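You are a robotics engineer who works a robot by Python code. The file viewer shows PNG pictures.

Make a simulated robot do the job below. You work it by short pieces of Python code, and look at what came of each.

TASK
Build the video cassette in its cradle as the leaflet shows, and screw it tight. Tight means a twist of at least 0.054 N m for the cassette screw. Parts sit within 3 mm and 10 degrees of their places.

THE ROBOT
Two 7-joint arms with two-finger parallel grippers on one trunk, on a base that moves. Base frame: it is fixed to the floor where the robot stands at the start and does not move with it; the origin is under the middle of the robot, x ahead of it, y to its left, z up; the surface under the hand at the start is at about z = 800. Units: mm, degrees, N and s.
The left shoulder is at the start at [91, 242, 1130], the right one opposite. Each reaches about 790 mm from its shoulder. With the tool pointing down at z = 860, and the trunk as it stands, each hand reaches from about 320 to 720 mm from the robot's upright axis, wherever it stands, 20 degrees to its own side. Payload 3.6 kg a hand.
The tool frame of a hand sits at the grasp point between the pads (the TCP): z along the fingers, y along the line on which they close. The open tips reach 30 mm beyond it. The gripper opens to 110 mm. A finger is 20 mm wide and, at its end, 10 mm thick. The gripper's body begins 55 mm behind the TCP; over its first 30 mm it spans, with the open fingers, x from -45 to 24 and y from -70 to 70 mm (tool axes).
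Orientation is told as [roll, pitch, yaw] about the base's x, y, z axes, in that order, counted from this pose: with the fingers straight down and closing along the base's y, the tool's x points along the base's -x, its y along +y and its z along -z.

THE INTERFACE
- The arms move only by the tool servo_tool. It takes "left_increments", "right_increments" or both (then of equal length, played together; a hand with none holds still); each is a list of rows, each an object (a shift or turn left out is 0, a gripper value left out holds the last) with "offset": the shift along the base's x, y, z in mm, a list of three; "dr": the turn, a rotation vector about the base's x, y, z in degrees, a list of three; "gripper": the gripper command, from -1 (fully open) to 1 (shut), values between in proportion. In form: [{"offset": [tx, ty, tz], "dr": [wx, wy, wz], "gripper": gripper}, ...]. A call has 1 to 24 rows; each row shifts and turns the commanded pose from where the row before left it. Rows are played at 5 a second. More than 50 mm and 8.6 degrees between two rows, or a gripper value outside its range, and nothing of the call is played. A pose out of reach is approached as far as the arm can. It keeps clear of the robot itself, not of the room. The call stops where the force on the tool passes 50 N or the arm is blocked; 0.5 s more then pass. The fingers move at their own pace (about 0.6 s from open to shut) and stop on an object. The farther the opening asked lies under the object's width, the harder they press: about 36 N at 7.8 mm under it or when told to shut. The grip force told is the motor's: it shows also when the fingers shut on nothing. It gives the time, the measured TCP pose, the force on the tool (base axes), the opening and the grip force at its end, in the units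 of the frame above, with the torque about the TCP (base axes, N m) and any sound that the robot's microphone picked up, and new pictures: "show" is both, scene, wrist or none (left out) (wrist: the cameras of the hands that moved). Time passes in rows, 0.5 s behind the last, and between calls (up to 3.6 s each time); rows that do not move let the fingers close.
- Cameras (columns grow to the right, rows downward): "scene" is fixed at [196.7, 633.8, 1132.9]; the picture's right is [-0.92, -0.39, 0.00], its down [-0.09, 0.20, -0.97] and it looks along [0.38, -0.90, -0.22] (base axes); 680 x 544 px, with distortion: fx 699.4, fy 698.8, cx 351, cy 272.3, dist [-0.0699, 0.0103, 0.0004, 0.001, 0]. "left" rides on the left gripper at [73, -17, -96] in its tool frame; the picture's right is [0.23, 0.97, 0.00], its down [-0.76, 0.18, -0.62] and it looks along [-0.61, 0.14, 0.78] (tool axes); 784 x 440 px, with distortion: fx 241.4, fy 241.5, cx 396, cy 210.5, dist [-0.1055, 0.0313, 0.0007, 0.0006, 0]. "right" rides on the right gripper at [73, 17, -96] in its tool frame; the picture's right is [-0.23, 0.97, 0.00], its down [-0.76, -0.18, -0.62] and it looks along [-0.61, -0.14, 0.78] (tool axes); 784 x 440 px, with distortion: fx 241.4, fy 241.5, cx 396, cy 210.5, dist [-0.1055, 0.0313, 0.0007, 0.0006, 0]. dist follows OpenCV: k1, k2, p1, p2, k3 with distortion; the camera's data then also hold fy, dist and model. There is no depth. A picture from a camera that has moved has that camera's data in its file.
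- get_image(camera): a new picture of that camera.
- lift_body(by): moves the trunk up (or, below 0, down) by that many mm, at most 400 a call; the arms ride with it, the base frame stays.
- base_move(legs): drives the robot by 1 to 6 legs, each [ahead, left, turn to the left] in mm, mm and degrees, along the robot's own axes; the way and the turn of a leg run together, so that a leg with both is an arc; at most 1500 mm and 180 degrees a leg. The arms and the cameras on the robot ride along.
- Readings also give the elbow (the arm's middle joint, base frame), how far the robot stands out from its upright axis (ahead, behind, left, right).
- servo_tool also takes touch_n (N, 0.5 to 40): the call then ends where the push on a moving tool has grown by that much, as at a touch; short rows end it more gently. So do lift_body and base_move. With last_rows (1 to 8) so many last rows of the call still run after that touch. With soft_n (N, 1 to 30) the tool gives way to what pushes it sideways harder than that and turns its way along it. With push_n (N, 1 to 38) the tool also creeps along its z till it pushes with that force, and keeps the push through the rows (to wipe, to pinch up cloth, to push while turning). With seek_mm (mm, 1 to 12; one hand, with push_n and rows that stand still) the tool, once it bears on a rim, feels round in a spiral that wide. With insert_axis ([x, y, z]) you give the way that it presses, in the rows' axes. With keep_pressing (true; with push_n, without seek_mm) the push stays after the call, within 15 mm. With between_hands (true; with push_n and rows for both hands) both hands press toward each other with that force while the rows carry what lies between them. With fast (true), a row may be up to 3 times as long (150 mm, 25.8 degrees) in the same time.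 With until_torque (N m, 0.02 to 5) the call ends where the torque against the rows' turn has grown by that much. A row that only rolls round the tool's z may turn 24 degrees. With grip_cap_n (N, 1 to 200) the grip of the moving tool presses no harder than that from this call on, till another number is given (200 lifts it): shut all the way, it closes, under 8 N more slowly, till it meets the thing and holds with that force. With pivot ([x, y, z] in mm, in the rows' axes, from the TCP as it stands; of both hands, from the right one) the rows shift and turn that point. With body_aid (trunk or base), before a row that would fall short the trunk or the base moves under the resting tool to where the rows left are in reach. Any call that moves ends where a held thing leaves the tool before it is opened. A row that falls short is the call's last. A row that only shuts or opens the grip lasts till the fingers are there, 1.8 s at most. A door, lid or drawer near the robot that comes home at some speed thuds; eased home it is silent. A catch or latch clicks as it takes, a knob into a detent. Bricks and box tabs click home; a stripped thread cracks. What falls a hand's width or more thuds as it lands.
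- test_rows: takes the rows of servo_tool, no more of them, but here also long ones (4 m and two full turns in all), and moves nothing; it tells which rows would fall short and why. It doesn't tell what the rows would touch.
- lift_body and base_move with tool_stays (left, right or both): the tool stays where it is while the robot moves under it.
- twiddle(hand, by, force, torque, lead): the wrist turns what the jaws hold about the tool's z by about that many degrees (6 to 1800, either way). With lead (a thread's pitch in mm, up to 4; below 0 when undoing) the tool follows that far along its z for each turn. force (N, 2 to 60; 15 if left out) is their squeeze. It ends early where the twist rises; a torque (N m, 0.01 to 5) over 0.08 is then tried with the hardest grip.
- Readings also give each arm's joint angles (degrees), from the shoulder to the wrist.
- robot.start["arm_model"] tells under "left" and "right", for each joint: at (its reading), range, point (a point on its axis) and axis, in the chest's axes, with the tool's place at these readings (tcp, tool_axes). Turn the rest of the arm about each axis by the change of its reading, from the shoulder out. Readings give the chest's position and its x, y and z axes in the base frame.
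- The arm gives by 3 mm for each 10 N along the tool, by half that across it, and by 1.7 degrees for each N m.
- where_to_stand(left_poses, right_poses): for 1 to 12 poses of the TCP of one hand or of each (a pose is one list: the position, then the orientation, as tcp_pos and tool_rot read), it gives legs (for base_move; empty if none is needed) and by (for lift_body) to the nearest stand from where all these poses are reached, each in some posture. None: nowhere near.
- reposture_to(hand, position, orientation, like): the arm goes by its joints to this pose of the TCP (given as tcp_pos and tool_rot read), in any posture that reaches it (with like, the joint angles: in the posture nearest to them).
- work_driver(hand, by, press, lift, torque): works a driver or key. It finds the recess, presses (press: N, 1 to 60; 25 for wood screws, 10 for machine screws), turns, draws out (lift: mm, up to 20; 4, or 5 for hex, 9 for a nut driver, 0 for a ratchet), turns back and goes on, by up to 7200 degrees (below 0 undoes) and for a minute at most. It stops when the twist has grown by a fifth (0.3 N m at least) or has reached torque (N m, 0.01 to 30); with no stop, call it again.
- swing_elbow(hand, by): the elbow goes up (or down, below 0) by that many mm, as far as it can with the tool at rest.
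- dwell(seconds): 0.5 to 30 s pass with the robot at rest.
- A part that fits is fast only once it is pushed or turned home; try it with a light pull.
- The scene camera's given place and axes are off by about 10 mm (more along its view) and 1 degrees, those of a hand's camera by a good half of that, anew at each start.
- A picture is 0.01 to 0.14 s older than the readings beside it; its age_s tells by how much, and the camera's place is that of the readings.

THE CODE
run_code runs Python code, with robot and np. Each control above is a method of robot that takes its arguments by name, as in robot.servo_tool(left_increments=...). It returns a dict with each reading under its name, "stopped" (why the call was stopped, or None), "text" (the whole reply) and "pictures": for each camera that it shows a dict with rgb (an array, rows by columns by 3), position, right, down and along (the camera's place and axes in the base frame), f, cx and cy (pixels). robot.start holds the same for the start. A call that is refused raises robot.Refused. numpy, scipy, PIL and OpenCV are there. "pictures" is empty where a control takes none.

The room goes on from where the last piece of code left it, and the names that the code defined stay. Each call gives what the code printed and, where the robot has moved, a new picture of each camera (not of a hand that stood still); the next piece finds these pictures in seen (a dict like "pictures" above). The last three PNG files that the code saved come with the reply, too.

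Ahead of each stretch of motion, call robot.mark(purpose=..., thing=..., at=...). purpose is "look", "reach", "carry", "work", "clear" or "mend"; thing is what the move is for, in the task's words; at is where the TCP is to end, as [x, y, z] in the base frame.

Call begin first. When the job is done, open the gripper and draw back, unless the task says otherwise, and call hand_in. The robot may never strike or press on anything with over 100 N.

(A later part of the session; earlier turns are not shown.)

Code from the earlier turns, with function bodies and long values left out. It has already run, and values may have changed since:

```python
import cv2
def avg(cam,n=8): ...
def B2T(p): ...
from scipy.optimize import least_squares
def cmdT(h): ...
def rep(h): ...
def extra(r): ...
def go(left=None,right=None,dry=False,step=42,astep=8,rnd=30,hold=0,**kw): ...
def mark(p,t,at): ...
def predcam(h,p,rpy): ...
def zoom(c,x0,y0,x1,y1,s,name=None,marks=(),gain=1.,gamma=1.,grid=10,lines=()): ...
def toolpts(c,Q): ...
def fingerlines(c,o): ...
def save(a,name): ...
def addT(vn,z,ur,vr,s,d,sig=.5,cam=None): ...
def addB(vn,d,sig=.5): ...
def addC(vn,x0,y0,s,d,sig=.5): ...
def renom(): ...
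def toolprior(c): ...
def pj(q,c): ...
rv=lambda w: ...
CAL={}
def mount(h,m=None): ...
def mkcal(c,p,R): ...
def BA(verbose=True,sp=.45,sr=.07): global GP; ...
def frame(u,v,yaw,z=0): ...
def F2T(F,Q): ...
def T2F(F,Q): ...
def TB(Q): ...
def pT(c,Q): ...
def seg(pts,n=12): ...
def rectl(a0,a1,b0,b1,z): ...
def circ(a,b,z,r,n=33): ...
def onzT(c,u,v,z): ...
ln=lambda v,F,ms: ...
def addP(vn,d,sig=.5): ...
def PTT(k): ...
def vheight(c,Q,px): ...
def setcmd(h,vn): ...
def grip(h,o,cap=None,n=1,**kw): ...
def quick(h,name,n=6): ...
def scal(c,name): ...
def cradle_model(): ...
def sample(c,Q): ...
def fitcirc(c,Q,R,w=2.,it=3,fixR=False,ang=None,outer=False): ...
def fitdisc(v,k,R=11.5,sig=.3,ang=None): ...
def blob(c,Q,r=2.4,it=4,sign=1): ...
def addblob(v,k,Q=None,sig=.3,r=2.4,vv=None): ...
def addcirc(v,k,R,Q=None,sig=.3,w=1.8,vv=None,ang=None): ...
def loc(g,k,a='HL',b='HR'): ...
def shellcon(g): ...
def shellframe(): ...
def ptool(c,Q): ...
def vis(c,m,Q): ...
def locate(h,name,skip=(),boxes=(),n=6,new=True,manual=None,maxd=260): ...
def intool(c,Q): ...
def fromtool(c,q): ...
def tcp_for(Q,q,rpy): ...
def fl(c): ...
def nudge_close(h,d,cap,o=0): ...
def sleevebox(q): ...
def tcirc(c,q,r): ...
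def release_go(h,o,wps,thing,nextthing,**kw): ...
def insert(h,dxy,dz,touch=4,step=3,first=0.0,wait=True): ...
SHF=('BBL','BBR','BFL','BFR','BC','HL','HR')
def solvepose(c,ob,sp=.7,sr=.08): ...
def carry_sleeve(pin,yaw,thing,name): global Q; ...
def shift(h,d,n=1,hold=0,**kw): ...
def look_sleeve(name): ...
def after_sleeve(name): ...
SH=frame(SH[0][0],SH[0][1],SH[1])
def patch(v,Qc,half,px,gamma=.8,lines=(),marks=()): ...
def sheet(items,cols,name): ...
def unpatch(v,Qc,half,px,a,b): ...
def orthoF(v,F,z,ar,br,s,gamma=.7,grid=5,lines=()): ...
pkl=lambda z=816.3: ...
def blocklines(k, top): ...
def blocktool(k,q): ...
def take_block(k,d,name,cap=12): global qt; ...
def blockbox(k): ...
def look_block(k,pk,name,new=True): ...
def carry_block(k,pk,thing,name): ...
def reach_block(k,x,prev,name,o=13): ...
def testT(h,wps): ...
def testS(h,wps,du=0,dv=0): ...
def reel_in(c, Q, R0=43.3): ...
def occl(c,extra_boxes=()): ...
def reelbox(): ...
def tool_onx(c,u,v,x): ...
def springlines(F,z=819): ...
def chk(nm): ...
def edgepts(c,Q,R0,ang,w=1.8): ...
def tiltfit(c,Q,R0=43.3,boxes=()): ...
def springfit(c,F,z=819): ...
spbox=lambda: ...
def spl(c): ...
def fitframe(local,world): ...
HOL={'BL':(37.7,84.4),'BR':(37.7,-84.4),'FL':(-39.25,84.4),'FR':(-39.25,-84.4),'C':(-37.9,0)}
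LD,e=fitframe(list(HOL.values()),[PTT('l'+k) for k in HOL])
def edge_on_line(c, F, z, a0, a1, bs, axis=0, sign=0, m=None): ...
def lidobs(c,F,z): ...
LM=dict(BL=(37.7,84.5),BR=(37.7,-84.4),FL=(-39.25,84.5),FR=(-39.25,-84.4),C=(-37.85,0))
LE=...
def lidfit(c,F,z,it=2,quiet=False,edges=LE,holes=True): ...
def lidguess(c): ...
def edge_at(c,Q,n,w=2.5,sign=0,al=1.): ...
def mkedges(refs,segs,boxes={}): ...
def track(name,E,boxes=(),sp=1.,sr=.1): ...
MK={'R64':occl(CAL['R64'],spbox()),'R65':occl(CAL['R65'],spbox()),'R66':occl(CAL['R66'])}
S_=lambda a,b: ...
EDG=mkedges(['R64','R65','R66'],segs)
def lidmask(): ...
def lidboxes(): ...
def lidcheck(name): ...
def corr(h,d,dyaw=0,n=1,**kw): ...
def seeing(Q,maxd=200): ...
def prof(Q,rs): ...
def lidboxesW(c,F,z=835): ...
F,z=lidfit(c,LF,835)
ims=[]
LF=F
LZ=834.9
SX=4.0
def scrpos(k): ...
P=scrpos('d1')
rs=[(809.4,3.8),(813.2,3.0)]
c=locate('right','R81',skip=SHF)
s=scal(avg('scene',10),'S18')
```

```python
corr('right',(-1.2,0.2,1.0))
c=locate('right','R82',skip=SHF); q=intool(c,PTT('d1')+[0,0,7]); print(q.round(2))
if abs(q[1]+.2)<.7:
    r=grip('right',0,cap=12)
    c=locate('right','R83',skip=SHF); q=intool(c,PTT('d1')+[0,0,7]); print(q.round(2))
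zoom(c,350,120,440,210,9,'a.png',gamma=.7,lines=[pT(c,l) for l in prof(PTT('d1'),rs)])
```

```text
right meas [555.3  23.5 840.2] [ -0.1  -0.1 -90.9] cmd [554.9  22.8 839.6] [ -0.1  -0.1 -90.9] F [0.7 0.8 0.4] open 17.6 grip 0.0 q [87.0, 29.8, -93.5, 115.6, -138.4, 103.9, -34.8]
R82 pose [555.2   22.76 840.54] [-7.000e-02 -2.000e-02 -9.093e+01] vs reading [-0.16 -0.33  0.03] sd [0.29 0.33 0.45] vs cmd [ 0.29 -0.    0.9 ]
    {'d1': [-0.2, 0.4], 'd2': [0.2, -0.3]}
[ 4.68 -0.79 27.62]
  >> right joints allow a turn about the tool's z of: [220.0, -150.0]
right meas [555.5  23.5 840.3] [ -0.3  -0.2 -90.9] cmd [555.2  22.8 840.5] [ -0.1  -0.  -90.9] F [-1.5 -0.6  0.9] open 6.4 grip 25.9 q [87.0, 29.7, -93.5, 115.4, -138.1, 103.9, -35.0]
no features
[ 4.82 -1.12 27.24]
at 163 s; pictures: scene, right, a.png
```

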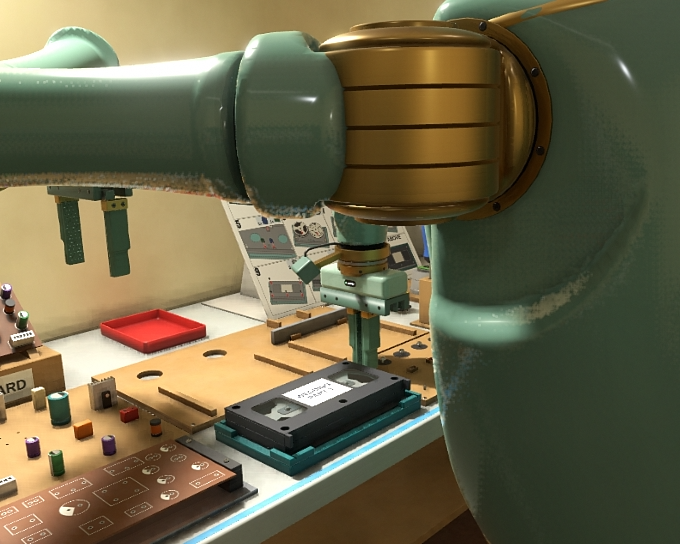

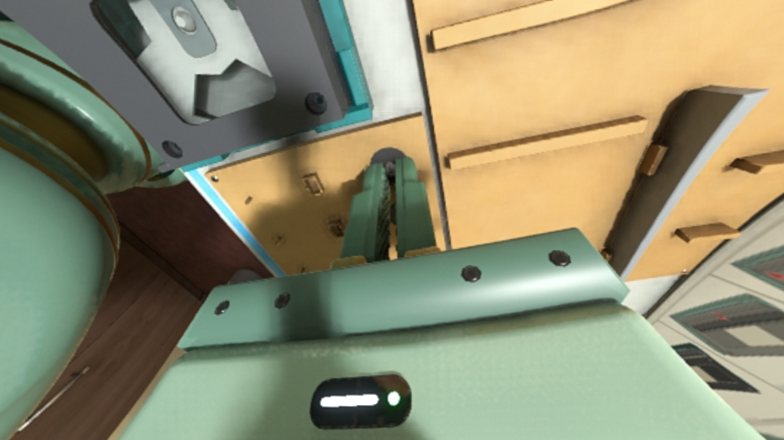

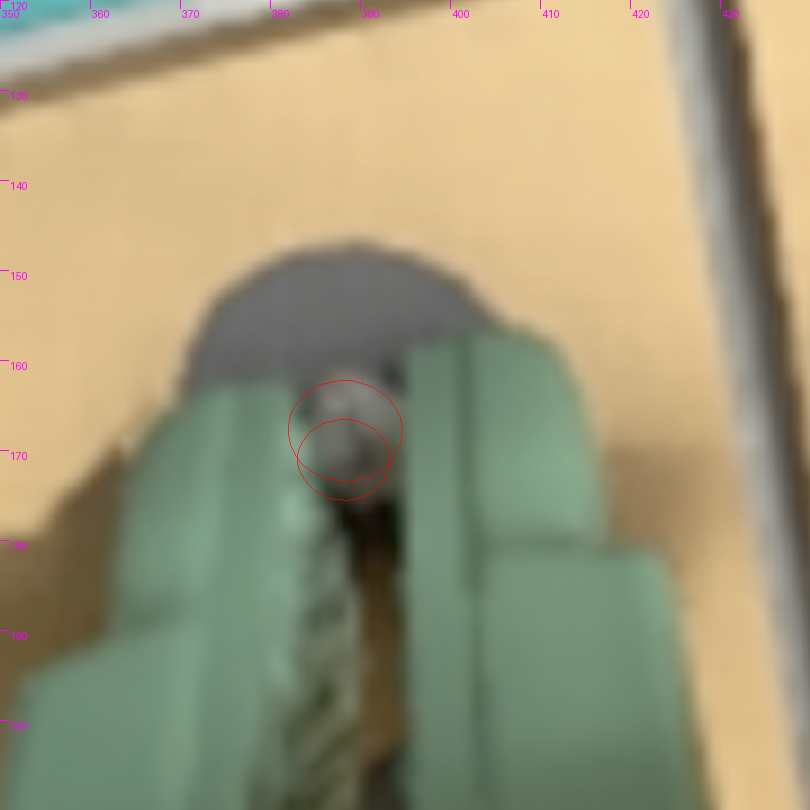

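```python
setcmd('right','R82')
qt=np.array([4.8,-0.2,41.0])
def holeW(k,z,F=None): return F2T(LF if F is None else F,(*LM[k],z))
P=tcp_for(holeW('BR',839),qt,(0,0,-91)); mark('carry','screw',(P[0],P[1],869))
p0=cmdT('right')[0]
go(right=[((p0[0]-.4,p0[1],856),(0,0,-91),None)],step=8)
go(right=[((p0[0]-.4,p0[1],884),None,None),((P[0],P[1],886),None,None),(P,None,None)],step=22,rnd=12)
c=quick('right','R84',n=12); F,z=lidfit(c,LF,LZ)
zoom(c,350,120,440,210,10,'a.png',gamma=.7,lines=[tcirc(c,[qt[0],qt[1],31.1],3.8),tcirc(c,[qt[0],qt[1],27.3],3.),tcirc(c,qt,1.5),pT(c,circ(*holeW('BR',z,F),4.5))])
s=scal(avg('scene',12),'S19'); u,v=pT(s,fromtool(c,qt))[0]; zoom(s,u-25,v-25,u+25,v+20,18,'b.png',gamma=.6,marks=[(u,v)])
```

```text
>> right joints allow a turn about the tool's z of: [230.0, -150.0]
right meas [553.7  24.1 854.5] [ -0.2  -0.2 -90.9] cmd [554.8  22.8 856. ] [  0.   0. -91.] F [0.2 0.1 0. ] open 6.4 grip 26.5 q [88.7, 29.9, -92.7, 116.5, -136.9, 105.3, -35.0]
  >> right joints allow a turn about the tool's z of: [220.0, -160.0]
right meas [537.7  75.7 880.1] [  0.   -0.1 -91.1] cmd [538.1  73.4 880. ] [  0.   0. -91.] F [-0.1  0.3  0. ] open 6.4 grip 26.3 q [91.2, 20.5, -91.3, 115.4, -135.8, 109.1, -29.0]
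lid [502.34 163.92  -0.99 834.88] n 21 res 0.05
at 166 s; pictures: scene, right, a.png, b.png
```

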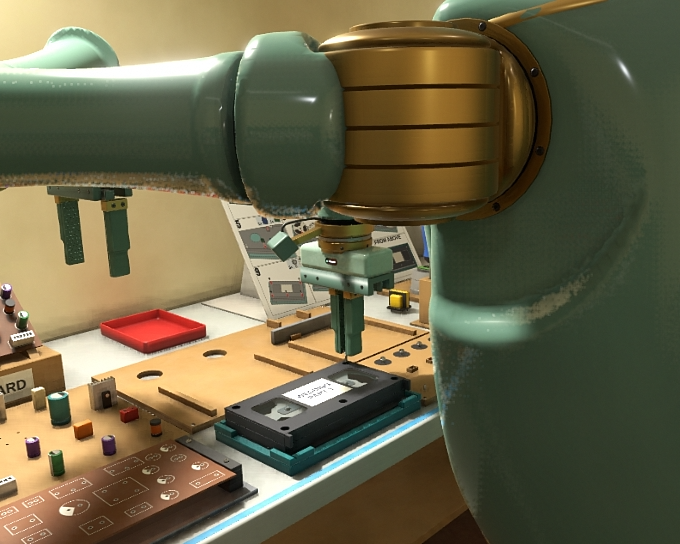

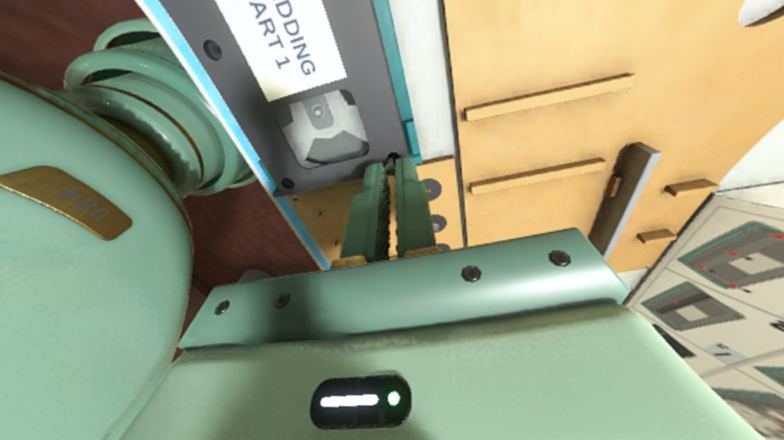

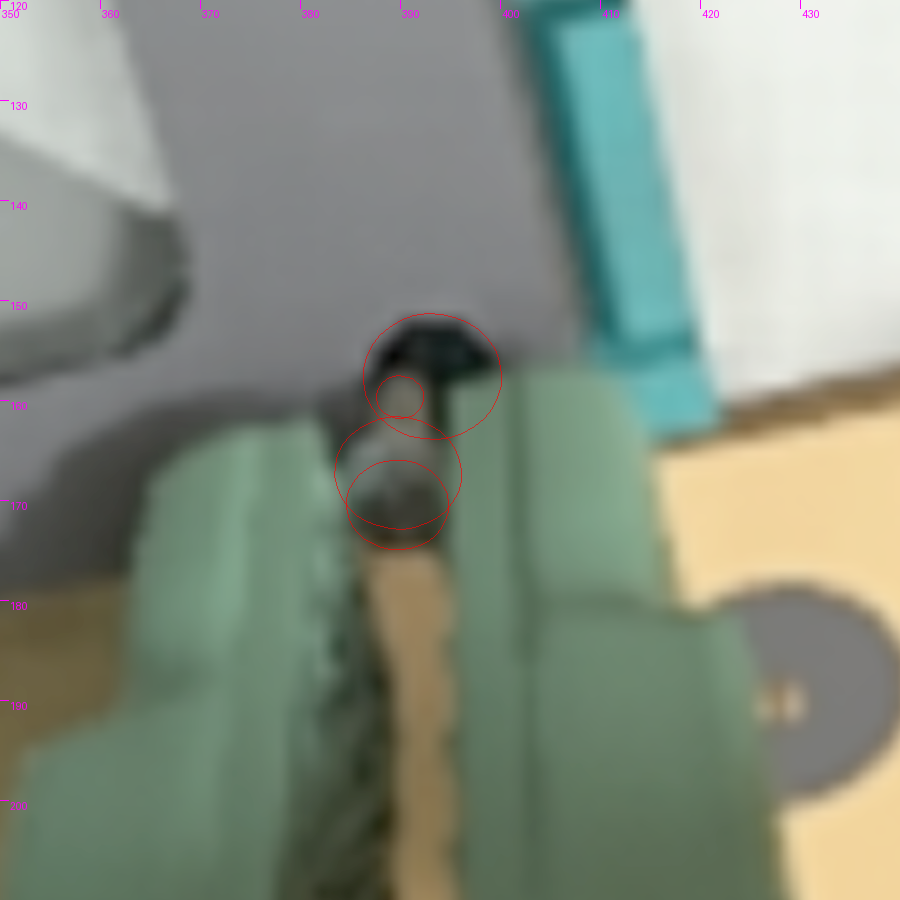

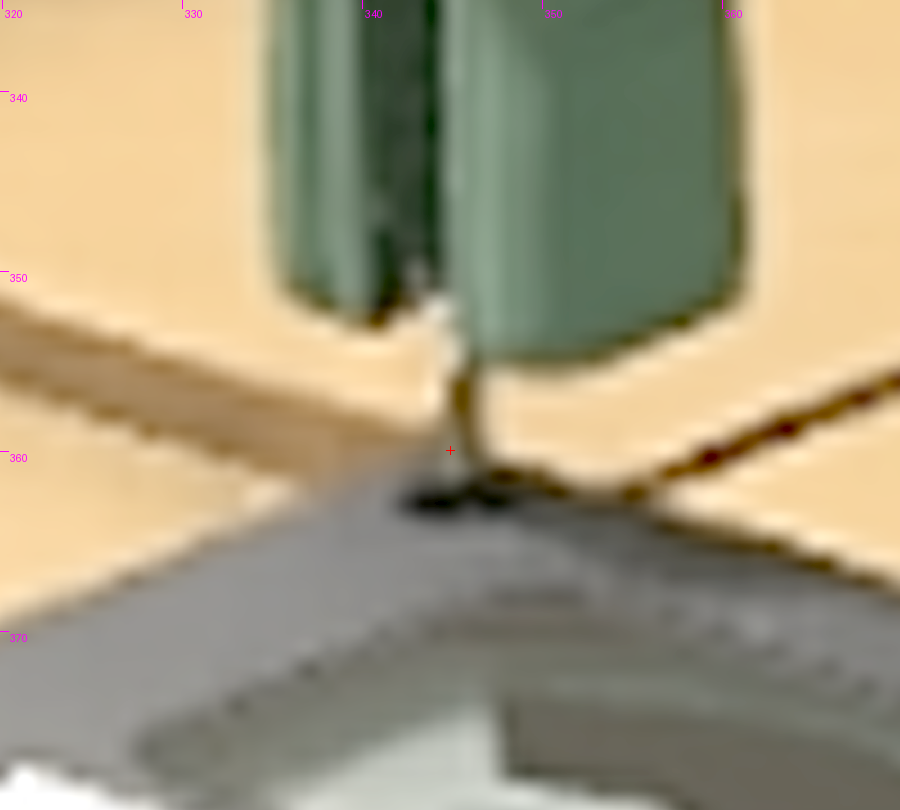

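```python
LE2=(('back',46.92,range(-90,91,10),0),)+LE[1:]+(('right',-93.5,range(-40,41,10),1),)
c=CAL['R84']; F,z=lidfit(c,LF,LZ,edges=LE2)
for k,q,R,e in lidobs(c,F,z): print(k,q.round(2),round(R,2))
print(edge_on_line(c,F,z,-96,-91,range(-40,41,10),1,m=occl(c)).round(2).tolist()); print(edge_on_line(c,F,z,44.4,49.4,range(-90,41,10),0,m=occl(c)).round(2).tolist())
print('hole in tool',intool(c,holeW('BR',z,F)).round(2),intool(c,holeW('BR',z-5,F)).round(2))
I=c['rgb'].astype(float).mean(2)
np.set_printoptions(linewidth=200)
print(np.arange(383,398)); print(I[152:166,383:398].round().astype(int))
for zz in (38,40,41,42,43): print(zz,ptool(c,[[4.8,-.2,zz],[6.3,-.2,zz]]).round(2).tolist())
```

```text
lid [502.42 163.93  -0.97 834.99] n 25 res 0.14
FR [-39.27 -84.4  834.99] 4.32
C [-3.7720e+01 -2.0000e-02  8.3499e+02] 4.56
[[-40.0, -95.21, 9.17], [-30.0, -93.53, 5.73], [-20.0, -93.67, 9.36], [-10.0, -93.76, 7.92], [0.0, -93.58, 6.09]]
[[-80.0, 47.93, 22.11], [-70.0, 47.76, 30.61], [-60.0, 48.24, 25.01], [-50.0, 48.26, 32.97], [-40.0, 48.31, 38.95], [-30.0, 48.36, 39.76], [-20.0, 48.34, 45.98], [-10.0, 48.33, 50.51]]
hole in tool [ 3.52  1.67 45.26] [ 3.53  1.68 50.26]
[383 384 385 386 387 388 389 390 391 392 393 394 395 396 397]
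[[94 94 95 95 97 97 94 71 55 53 55 56 55 62 83]
 [93 93 94 96 95 89 72 42 21 19 18 18 19 28 56]
 [91 92 93 95 87 69 39 17 13 17 13 11 12 14 27]
 [90 91 94 93 69 38 12  7 14 19 15 13 15 16 12]
 [88 89 91 89 59 22  4  8 13 16 13 11 14 15  9]
 [84 83 82 74 46 18 19 27 27 21 12  8 10 12 14]
 [77 73 65 50 29 23 42 53 51 37 16  8 17 30 38]
 [59 55 50 37 29 37 56 67 67 55 25 17 40 66 72]
 [46 43 42 35 36 46 62 69 72 63 29 20 49 82 84]
 [38 38 39 35 40 52 65 66 69 66 31 19 49 83 85]
 [35 33 34 31 40 58 71 68 68 66 33 20 48 82 84]
 [40 29 29 32 47 67 80 81 78 70 40 26 48 81 84]
 [47 27 35 52 69 80 82 83 81 72 50 39 52 81 84]
 [50 30 50 75 88 88 76 74 74 69 58 49 59 81 84]]
38 [[389.96, 161.96], [389.34, 159.86]]
40 [[389.99, 160.47], [389.38, 158.37]]
41 [[390.01, 159.73], [389.4, 157.65]]
42 [[390.03, 159.0], [389.42, 156.92]]
43 [[390.04, 158.28], [389.44, 156.21]]
at 166 s; pictures: none, as the robot has not moved
```

```python
def lidedges(c,F):
    C=T2F(F,B2T(c['position'])); E=list(LE[1:5])
    if C[0]<44: E.append(('back',46.92,range(-90,91,10),0))
    if C[1]<91: E.append(LE[5])
    return E
def aim(name,k,qt,new=True):
    c=quick('right',name,n=10) if new else CAL[name]
    F,z=lidfit(c,LF,LZ,edges=lidedges(c,LF),it=3); setcmd('right',name)
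    T=fromtool(c,qt); d=holeW(k,z,F)-T; print(name,k,'tip to hole',d[:2].round(2),'tip over lid top',round(-d[2],2)); return c,F,z,d
qt=np.array([4.7,-0.1,41.5])
c,F,z,d=aim('R84','BR',qt,new=False)
corr('right',(d[0]*.8,d[1]*.8,d[2]-1.0),n=2,touch_n=2)
c,F,z,d=aim('R85','BR',qt)
def shot(c,F,z,k,qt,nm='a.png'):
    a=zoom(c,365,135,415,185,12,None,gamma=.6,lines=[tcirc(c,[qt[0],qt[1],31.1],3.8),tcirc(c,qt,1.5),(pT(c,circ(*holeW(k,z,F),4.5)),(0,255,0,170))])
    s=scal(avg('scene',12),'S19'); u,v=pT(s,fromtool(c,qt))[0]; b=zoom(s,u-20,v-24,u+20,v+16,15,None,gamma=.6,marks=[(u,v)])
    save(np.hstack([a[:599,:599],b[:599,:599]]),nm)
shot(c,F,z,'BR',qt)
```

```text
lid [502.33 163.9   -1.   834.9 ] n 17 res 0.04
R84 BR tip to hole [ 1.62 -1.26] tip over lid top 3.85
right meas [537.8  74.6 874.5] [  0.1   0.1 -91.2] cmd [538.3  74.4 875.4] [ -0.   -0.1 -91. ] F [ 0.3 -0.1 -0.5] open 6.4 grip 26.8 q [90.6, 20.9, -91.7, 115.2, -136.3, 108.3, -29.1]
lid [501.77 163.81  -1.06 835.17] n 16 res 0.07
R85 BR tip to hole [-0.15  0.15] tip over lid top -2.1
at 167 s; pictures: scene, right, a.png
```

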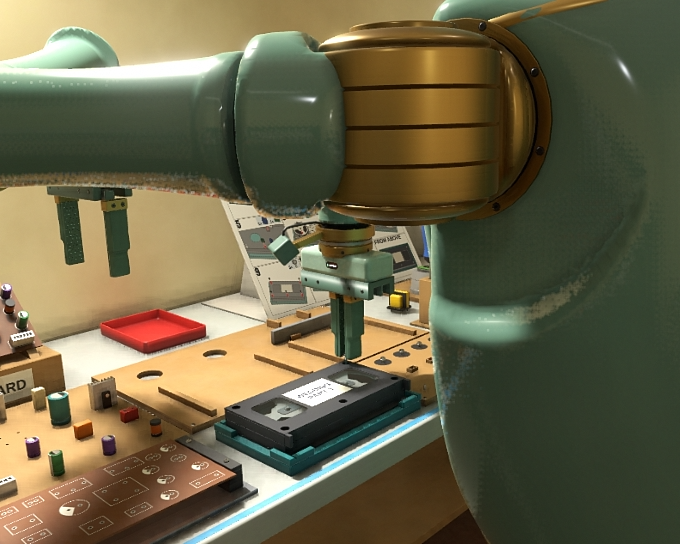

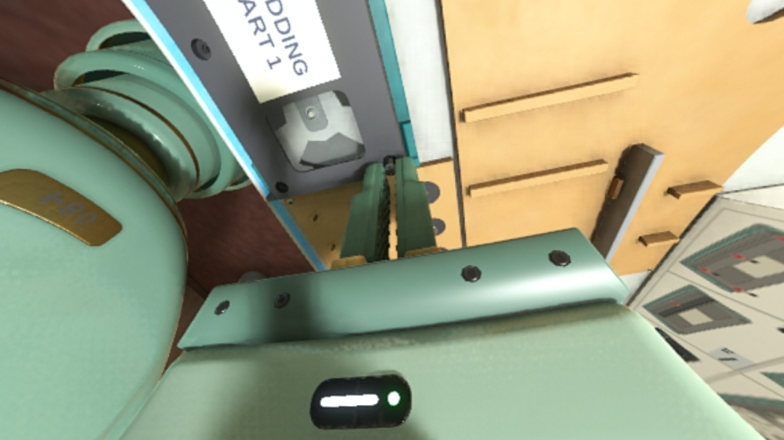

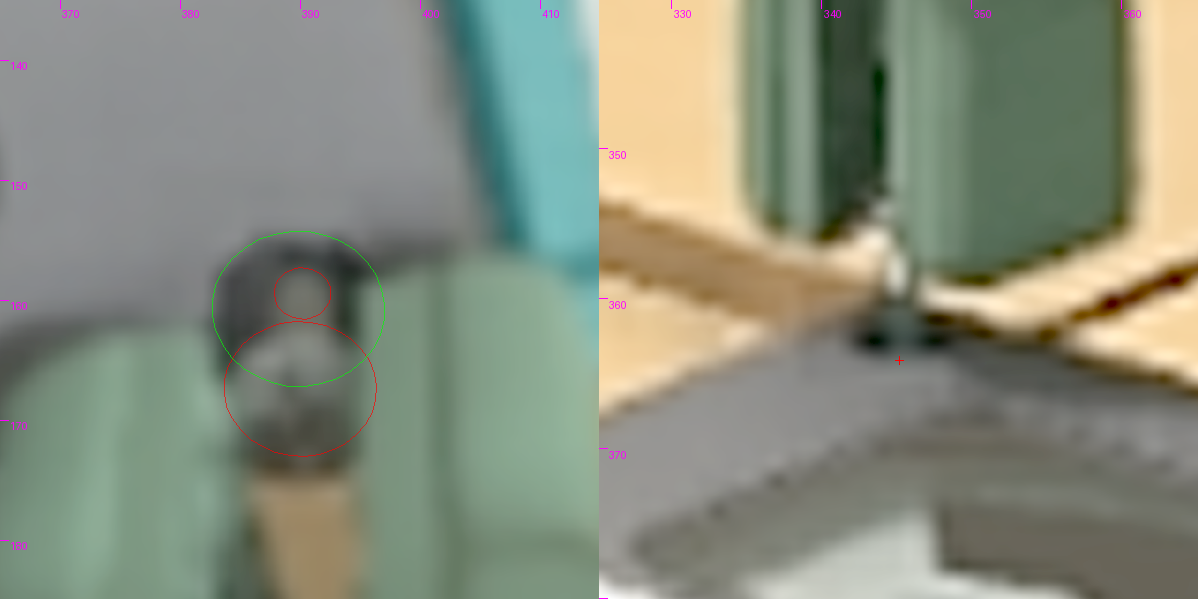

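```python
r=insert('right',(0.0,0.1),6.6,touch=2,step=1.1,first=1.1)
c,F,z,d=aim('R86','BR',qt); shot(c,F,z,'BR',qt)
```

```text
>> right joints allow a turn about the tool's z of: [220.0, -160.0]
  >> stopped in row 5 (right hand): the force on the tool changed by as much as was asked; the commanded pose now lies on the row's line, as far along as the tool got
STOPPED stopped in row 5 (right hand): the force on the tool changed by as much as was asked; the commanded pose now lies on the row's line, as far along as the tool got
right meas [538.7  72.4 870.9] [  0.1   0.1 -91.2] cmd [538.   73.9 868. ] [  0.1   0.2 -91.1] F [-0.2  1.4  0.3] open 6.4 grip 26.3 q [90.3, 20.9, -92.0, 115.0, -136.5, 108.0, -29.1]
lid [502.07 162.86  -1.11 833.86] n 16 res 0.09
R86 BR tip to hole [-0.91  0.31] tip over lid top -4.06
at 168 s; pictures: scene, right, a.png
```

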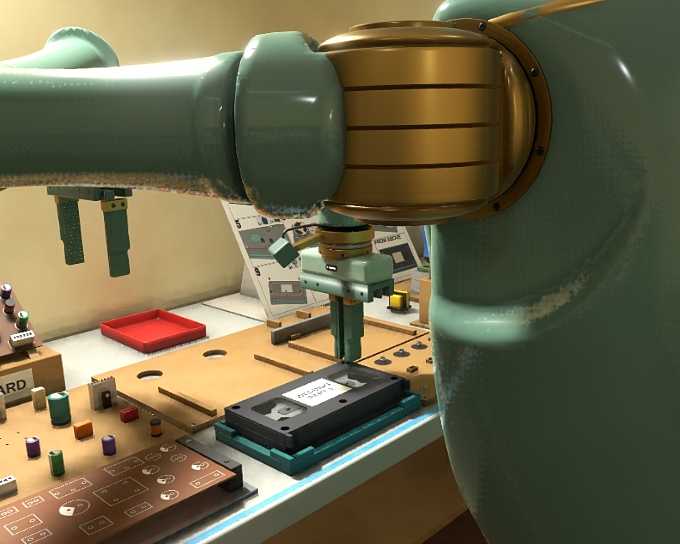

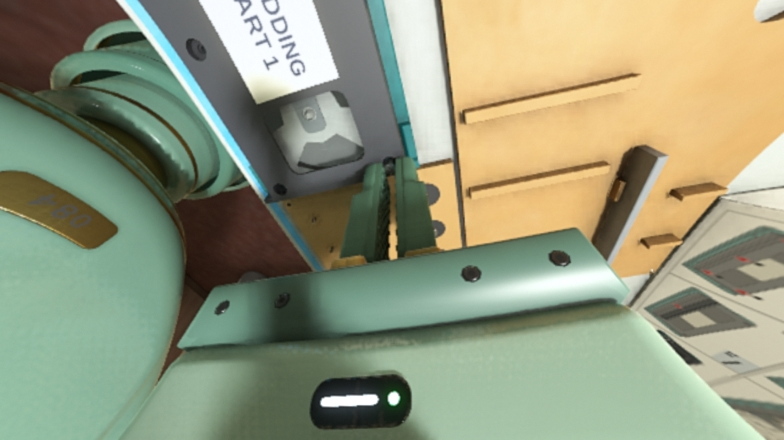

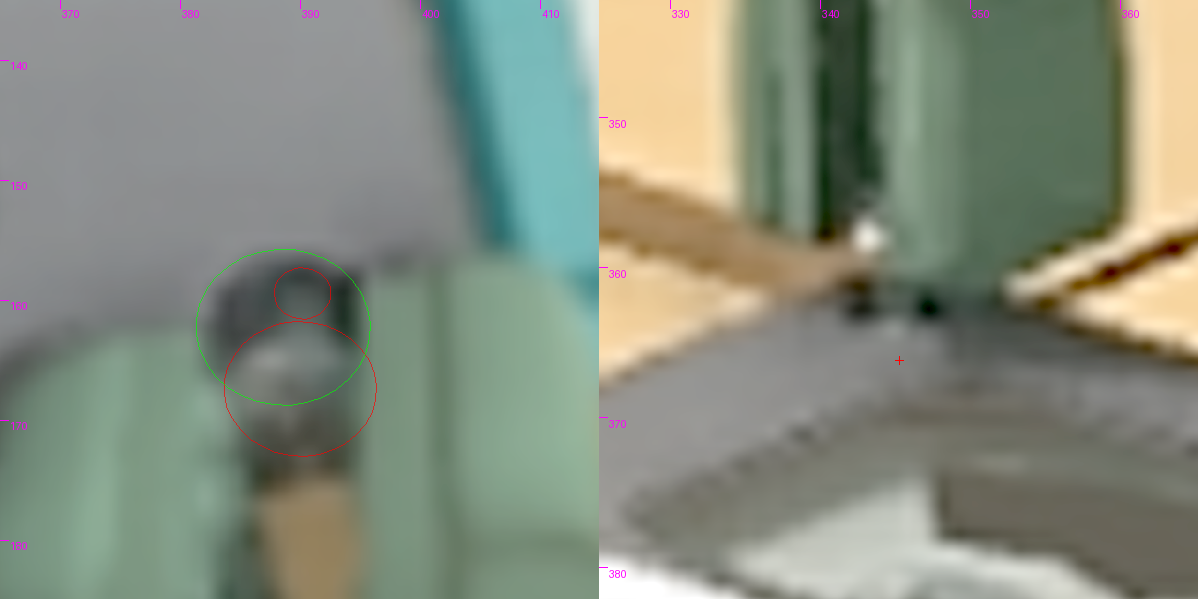

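```python
corr('right',(-0.6,0.2,0.3))
c,F,z,d=aim('R87','BR',qt); shot(c,F,z,'BR',qt)
ims=[]
for v in('R84','R85','R86','R87'):
    Fv,zv=lidfit(CAL[v],LF,LZ,edges=lidedges(CAL[v],LF),quiet=True,it=3)
    ims.append(orthoF(v,Fv,zv-18.4,(40,60),(-110,-60),12,grid=2))
save(np.vstack(ims),'b.png')
```

```text
right meas [538.8  72.4 870.8] [  0.1   0.1 -91.2] cmd [538.3  72.9 871.6] [  0.1   0.1 -91.1] F [ 0.3 -0.3  0.6] open 6.4 grip 26.3 q [90.3, 21.0, -92.0, 115.0, -136.5, 108.0, -29.1]
lid [502.44 162.89  -1.04 834.7 ] n 16 res 0.12
R87 BR tip to hole [-0.51  0.35] tip over lid top -5.0
at 168 s; pictures: scene, a.png, b.png
```

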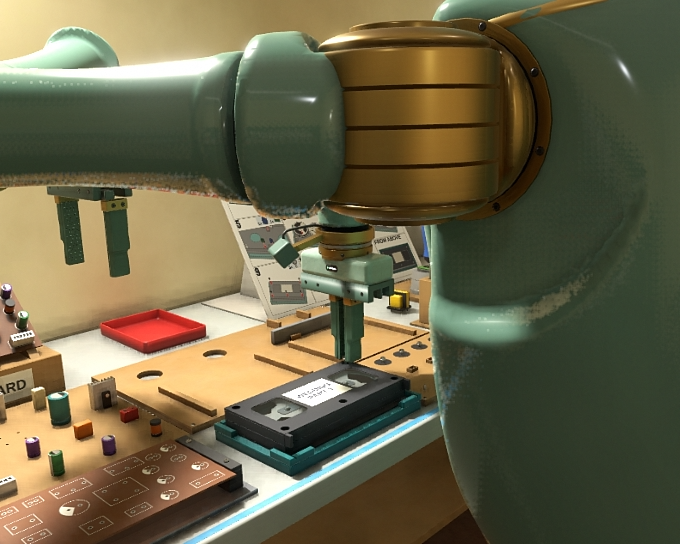

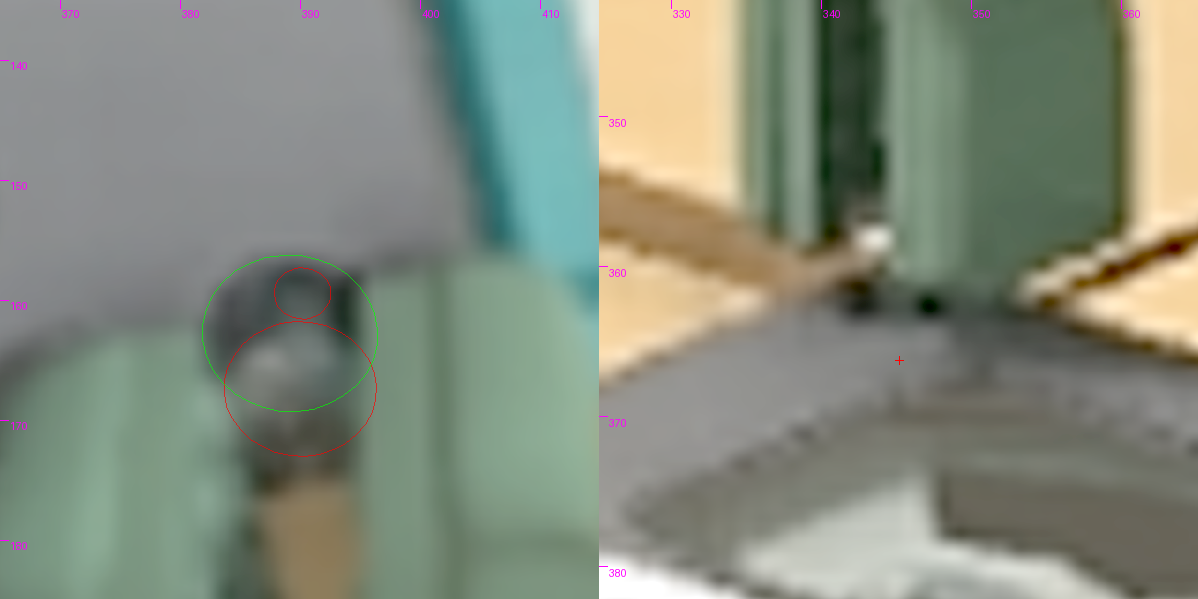

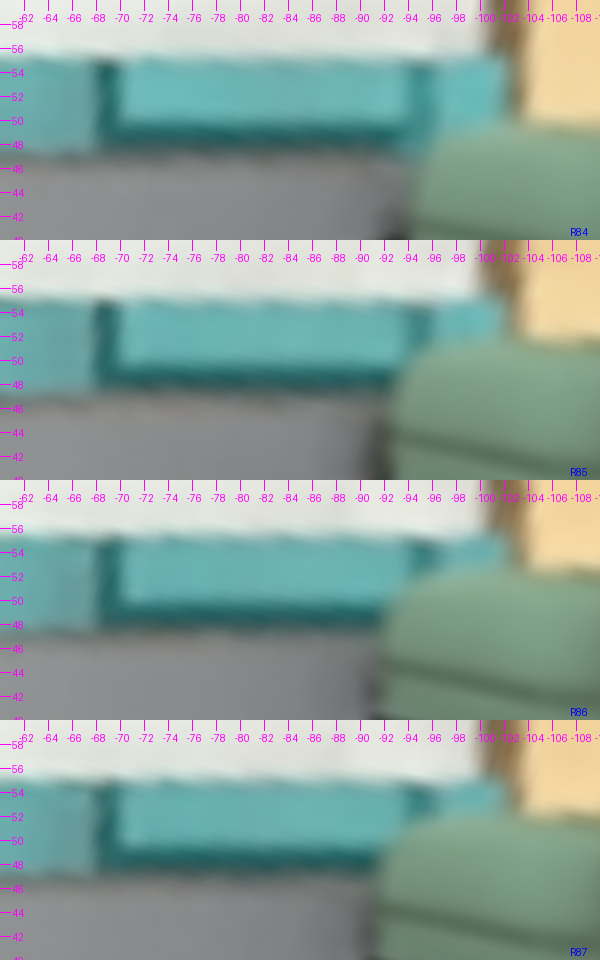

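```python
def lidfit2(c,F,z,sz=.15,syaw=.1,it=2,quiet=True):
    z0,y0=z,F[1]
    for i in range(it):
        m=occl(c,HELD); C=B2T(c['position']); O=[]
        for k in HOL:
            if k in FILLED: continue
            Q0=F2T(F,(*LM[k],z))
            if vis(c,m,circ(*Q0,6,9)).all():
                Q,R,e,fr=fitcirc(c,Q0,4.5,1.5)
                if e<.3 and abs(R-4.5)<.4: O+=[(Q,0,LM[k][0],2.),(Q,1,LM[k][1],2.)]
        Cl=T2F(F,C); E=list(lidedges(c,F))
        for sg in(1,-1):
            bs=[sg*b for b in(44,50,56,62,68)]
            if Cl[0]>27: E.append(('w',WB,bs,0))
            if Cl[0]<-27: E.append(('w',WF,bs,0))
            for b in(WI,WO):
                if (Cl[1]-sg*b)*sg*(1 if b==WO else -1)>2: E.append(('w',sg*b,range(-15,16,6),1))
        for nm,a,bs,ax in E:
            for b,aa,g in edge_on_line(c,F,z,a-2,a+2,bs,ax,m=m):
                if g>12: O.append((F2T(F,(aa,b,z) if ax==0 else (b,aa,z)),ax,a,1.))
        def res(x):
            F1=frame(*x[:3]); e=np.array([w*(T2F(F1,C+(W-C)*(x[3]-C[2])/(z-C[2]))[ax]-a) for W,ax,a,w in O])/.15
            return np.r_[np.sign(e)*np.sqrt(2*np.log1p(e*e/2)),(x[3]-z0)/sz,(x[2]-y0)/syaw]
        s=least_squares(res,[F[0][0],F[0][1],F[1],z]); F=frame(*s.x[:3]); z=s.x[3]
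    if not quiet: print('lid',s.x.round(2),'n',len(O),'res',(np.median(abs(s.fun))*.15).round(2))
    return F,z
HELD=[]; FILLED=set()
for v,Fv,zv in(('R67',LD,826.4),('R68',LD,826.4),('R79',LF,834.9),('R84',*lidfit(CAL['R84'],LF,LZ,edges=LE[1:5],quiet=True))):
    c=CAL[v]; m=occl(c); print(v,T2F(Fv,B2T(c['position'])).round())
    for nm,a,bs,ax in(('WB',25.2,[-68,-56,-44,44,56,68],0),('WF',-24.3,[-68,-56,-44,44,56,68],0),('WI',36.2,[-15,0,15],1),('WO',78,[-15,0,15],1),('-WI',-36.2,[-15,0,15],1),('-WO',-78,[-15,0,15],1)):
        E=edge_on_line(c,Fv,zv,a-2,a+2,bs,ax,m=m)
        if len(E): print('  ',nm,[(int(b),round(a,2)) for b,a,g in E.tolist()])
```

```text
R67 [ 18.  73. 956.]
   WB [(-68, 25.32), (-56, 26.32), (-44, 25.2), (44, 25.3), (56, 25.25), (68, 25.31)]
   WF [(-68, -24.44), (-56, -23.92), (-44, -23.49), (44, -25.01), (56, -24.87), (68, -24.78)]
   WI [(-15, 35.85), (0, 35.91), (15, 36.03)]
   WO [(-15, 78.05), (0, 78.04), (15, 78.0)]
   -WI [(0, -36.06), (15, -36.44)]
R68 [ 19.  89. 948.]
   WB [(-44, 26.5), (44, 25.07), (56, 25.07), (68, 25.06)]
   WF [(-44, -24.95), (44, -23.9), (56, -25.09), (68, -25.13)]
   WI [(-15, 36.12), (0, 36.15), (15, 36.15)]
   WO [(-15, 78.05), (0, 78.06), (15, 78.07)]
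   -WI [(0, -35.63), (15, -35.53)]
R79 [ 17.  89. 972.]
   WB [(-44, 23.83), (44, 25.11), (56, 25.05), (68, 25.07)]
   WF [(-56, -24.21), (-44, -23.91), (44, -24.89), (56, -24.65), (68, -24.65)]
   WI [(-15, 37.01), (0, 37.02), (15, 37.13)]
   WO [(-15, 77.89), (0, 78.07), (15, 78.01)]
   -WI [(-15, -36.3), (0, -35.19), (15, -35.54)]
R84 [ 55. -15. 977.]
   WB [(-68, 25.09), (-56, 25.3), (-44, 25.19)]
   WF [(-68, -23.71), (-56, -23.75), (-44, -23.64)]
   -WI [(-15, -35.93), (0, -36.06), (15, -36.11)]
   -WO [(-15, -76.74), (0, -78.24), (15, -78.29)]
at 168 s; pictures: none, as the robot has not moved
```

```python
WB,WF,WI,WO=25.15,-25.0,36.05,78.05
EST=[e for e in EDG if e[0][2]<820]
MK['R79']=occl(CAL['R79'])
def lidall(c,F,z=835): return [intool(c,F2T(F,[[a,b,zz] for a in(-48.5,48) for b in(-94,94) for zz in(z,812)]))]
def aim(name,k,qt,new=True):
    if new: quick('right',name,n=12)
    c=track(name,EST,boxes=lidall(CAL[name],LF)+HELD,sp=.6,sr=.08)
    F,z=lidfit2(c,LF,LZ,quiet=False,sz=.2); 
    T=fromtool(c,qt); d=holeW(k,z,F)-T; print('   ',k,'tip to hole',d[:2].round(2),'tip over lid top',round(-d[2],2)); return c,F,z,d
for v in('R84','R85','R86','R87'): c,F,z,d=aim(v,'BR',qt,new=False)
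```

```text
R84 pose [536.37  75.22 880.24] [-4.000e-02 -6.000e-02 -9.102e+01] vs reading [-0.6  -0.23 -0.02] [-0.    0.01 -0.  ] n 11 res 0.14
lid [501.79 163.66  -1.07 834.95] n 27 res 0.06
    BR tip to hole [ 1.58 -1.32] tip over lid top 3.79
R85 pose [538.2   73.67 874.61] [  0.15   0.17 -91.13] vs reading [ 0.24 -0.09  0.05] [-0.   -0.01 -0.  ] n 11 res 0.09
lid [502.01 163.7   -1.11 835.06] n 26 res 0.06
    BR tip to hole [-0.23  0.1 ] tip over lid top -1.94
R86 pose [538.84  73.04 871.18] [  0.14   0.12 -91.05] vs reading [-0.11  0.38 -0.1 ] [0.01 0.01 0.02] n 11 res 0.09
lid [502.47 163.37  -1.   834.71] n 26 res 0.07
    BR tip to hole [-0.23  0.49] tip over lid top -5.01
R87 pose [538.84  73.09 871.08] [  0.13   0.12 -91.05] vs reading [-0.19  0.4  -0.12] [0.01 0.01 0.02] n 11 res 0.09
lid [502.47 163.43  -1.07 834.88] n 25 res 0.07
    BR tip to hole [-0.33  0.47] tip over lid top -5.29
at 168 s; pictures: none, as the robot has not moved
```

```python
r=insert('right',(-0.1,0.4),2.4,touch=3,step=.8,first=0)
c,F,z,d=aim('R88','BR',qt); shot(c,F,z,'BR',qt)
```

```text
>> right joints allow a turn about the tool's z of: [220.0, -160.0]
  >> stopped in row 4 (right hand): the force on the tool changed by as much as was asked; the commanded pose now lies on the row's line, as far along as the tool got
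STOPPED stopped in row 4 (right hand): the force on the tool changed by as much as was asked; the commanded pose now lies on the row's line, as far along as the tool got
right meas [538.   74.5 871.6] [  0.1   0.1 -91.2] cmd [538.7  73.5 868.7] [  0.1   0.1 -91. ] F [ 0.5 -0.3 -0.7] open 6.4 grip 25.6 q [90.4, 20.8, -92.0, 115.1, -136.6, 108.0, -28.9]
R88 pose [537.83  74.09 872.05] [  0.15   0.15 -91.11] vs reading [-0.06  0.1  -0.03] [0.   0.   0.01] n 11 res 0.15
lid [501.96 163.75  -1.12 835.01] n 26 res 0.09
    BR tip to hole [ 0.07 -0.27] tip over lid top -4.44
at 170 s; pictures: scene, a.png
```

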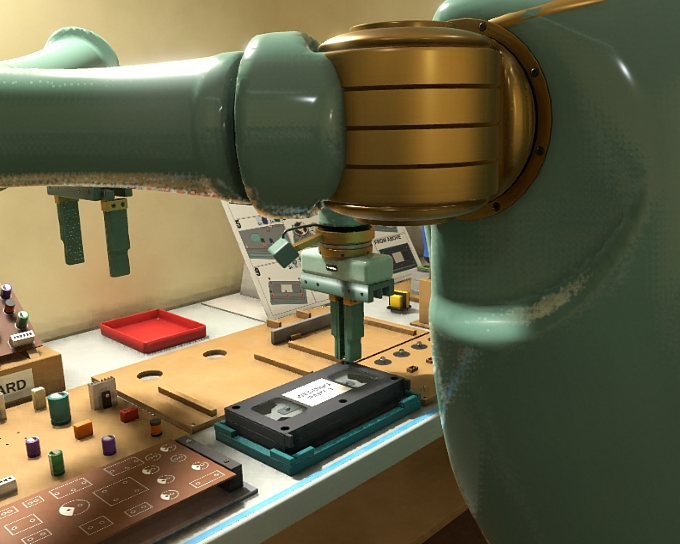

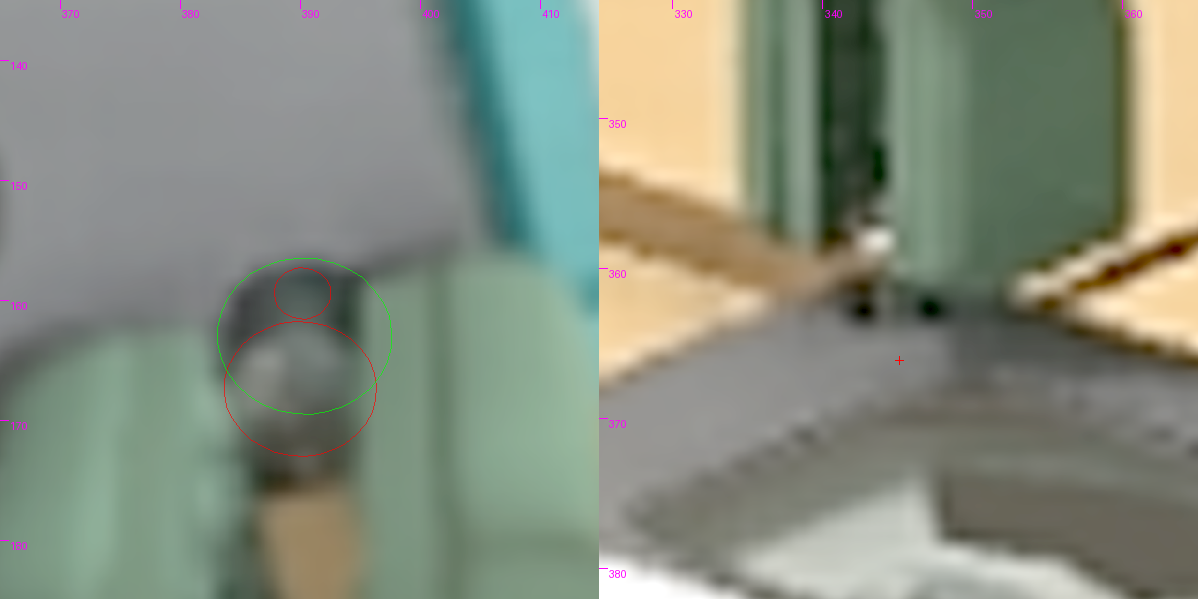

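```python
def cb(v,Fv,zv,k,dep,g=.6):
    c=CAL[v]; Q=F2T(Fv,(*LM[k],zv))
    Q,R,e,fr=fitcirc(c,Q,4.5,1.5,fixR=True)
    return patch(v,Q,8,400,gamma=g,lines=[circ(Q[0],Q[1],zv,4.5),circ(Q[0],Q[1],zv-dep,4.5),circ(Q[0],Q[1],zv-dep,2.)] if dep else [])
V=[('R67',LD,826.4,'FL'),('R68',LD,826.4,'FL'),('R61',LD,826.4,'BL'),('R79',LF,834.9,'FL')]
sheet([cb(*v,d) for d in(0,3.5,4.5) for v in V],4,'a.png')
```

```text
at 170 s; pictures: a.png
```

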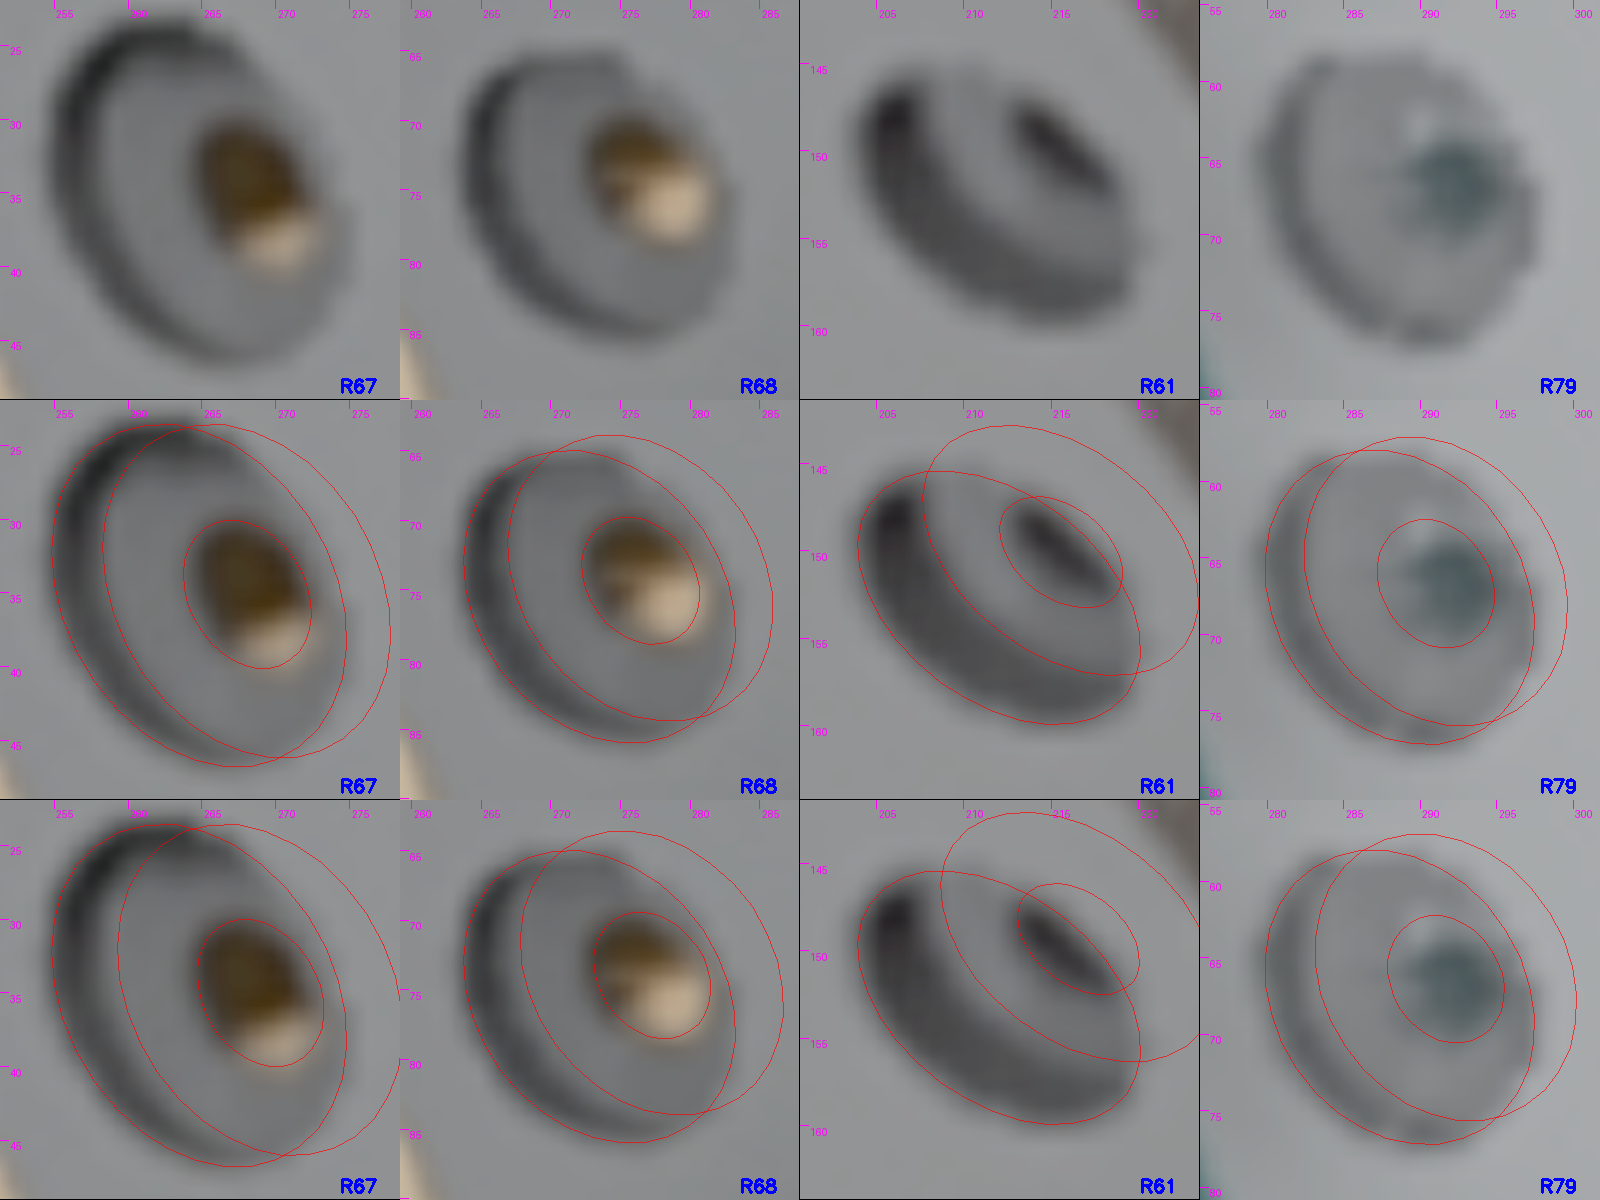

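```python
LFS={}
for v in('R84','R85','R86','R87','R88'): LFS[v]=lidfit2(CAL[v],LF,LZ,sz=.2)
def shift2(a,b):
    a=cv2.GaussianBlur(a.astype(np.float32),(0,0),2); b=cv2.GaussianBlur(b.astype(np.float32),(0,0),2)
    W=np.eye(2,3,dtype=np.float32); cc,W=cv2.findTransformECC(a,b,W,cv2.MOTION_TRANSLATION,(3,200,1e-6),None,1); return W[:,2],cc
def reelR(v,F,z): return orthoF(CAL[v],F,z-6.7,(-19,21),(-79,-43),10,gamma=1,grid=1000).mean(2)
ref=reelR('R84',*LFS['R84'])
for v in LFS:
    s_,cc=shift2(ref,reelR(v,*LFS[v])); print(v,LFS[v],'reel vs lid (u,v)',(-s_[::-1]/10).round(2),round(cc,3))
save(np.hstack([reelR(v,*LFS[v]) for v in LFS]).astype(np.uint8),'a.png')
```

```text
R84 ((array([501.78578596, 163.65722897,   0.        ]), np.float64(-1.0724335148803217)), np.float64(834.9451047766196)) reel vs lid (u,v) [ 0. -0.] 1.0
R85 ((array([502.00667197, 163.69730546,   0.        ]), np.float64(-1.1050817504240276)), np.float64(835.0625478839461)) reel vs lid (u,v) [ 0.09 -0.1 ] 0.971
R86 ((array([502.47348735, 163.36670905,   0.        ]), np.float64(-1.0044853052683813)), np.float64(834.7058429368176)) reel vs lid (u,v) [-0.15 -0.21] 0.945
R87 ((array([502.46878969, 163.42750338,   0.        ]), np.float64(-1.072052690171074)), np.float64(834.8803174436022)) reel vs lid (u,v) [-0.02 -0.19] 0.946
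R88 ((array([501.96023903, 163.74819807,   0.        ]), np.float64(-1.116837537884787)), np.float64(835.0117058789034)) reel vs lid (u,v) [-0.05 -0.2 ] 0.962
at 170 s; pictures: a.png
```

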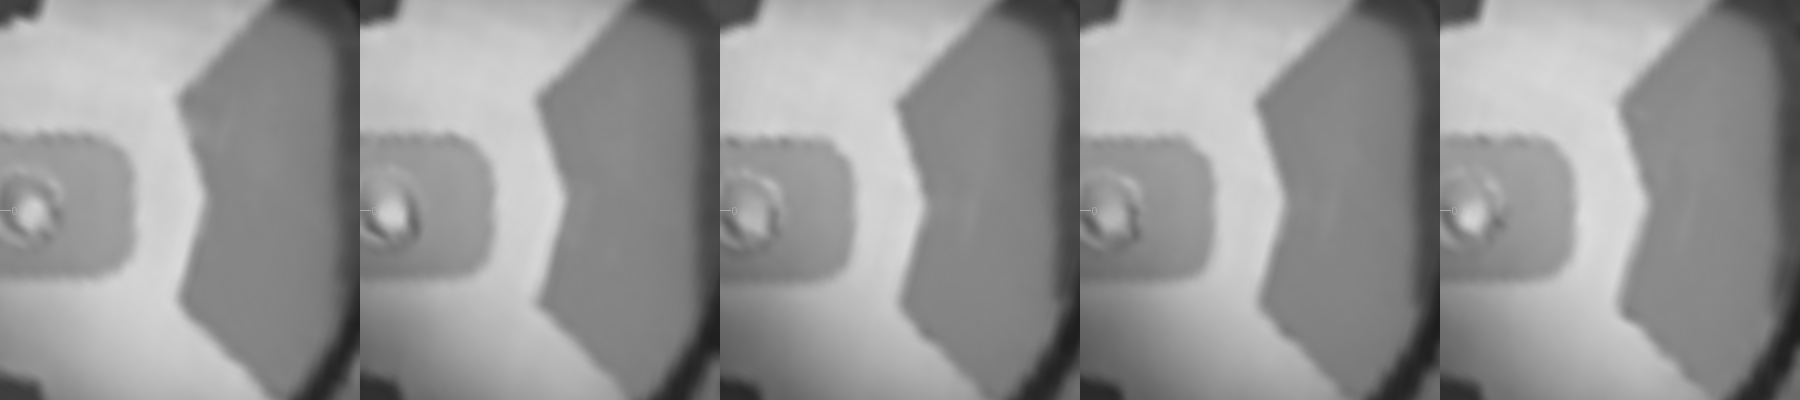

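```python
mark('clear','screw',(537.8,74,872))
r=grip('right',14,cap=12,n=2)
c,F,z,d=aim('R89','BR',qt); shot(c,F,z,'BR',qt)
```

```text
>> right joints allow a turn about the tool's z of: [220.0, -160.0]
right meas [538.2  73.4 871.3] [  0.1   0.1 -91.2] cmd [537.8  74.1 872.1] [  0.1   0.2 -91.1] F [ 0.5 -0.3 -0.4] open 13.4 grip 0.1 q [90.3, 20.9, -92.0, 115.2, -136.6, 108.0, -28.9]
R89 pose [537.72  73.04 871.09] [ 7.000e-02  1.500e-01 -9.104e+01] vs reading [ 0.21  0.45 -0.08] [ 0.01 -0.    0.01] n 11 res 0.15
lid [502.12 163.28  -1.07 834.93] n 26 res 0.07
    BR tip to hole [0.48 0.35] tip over lid top -5.32
at 171 s; pictures: scene, right, a.png
```

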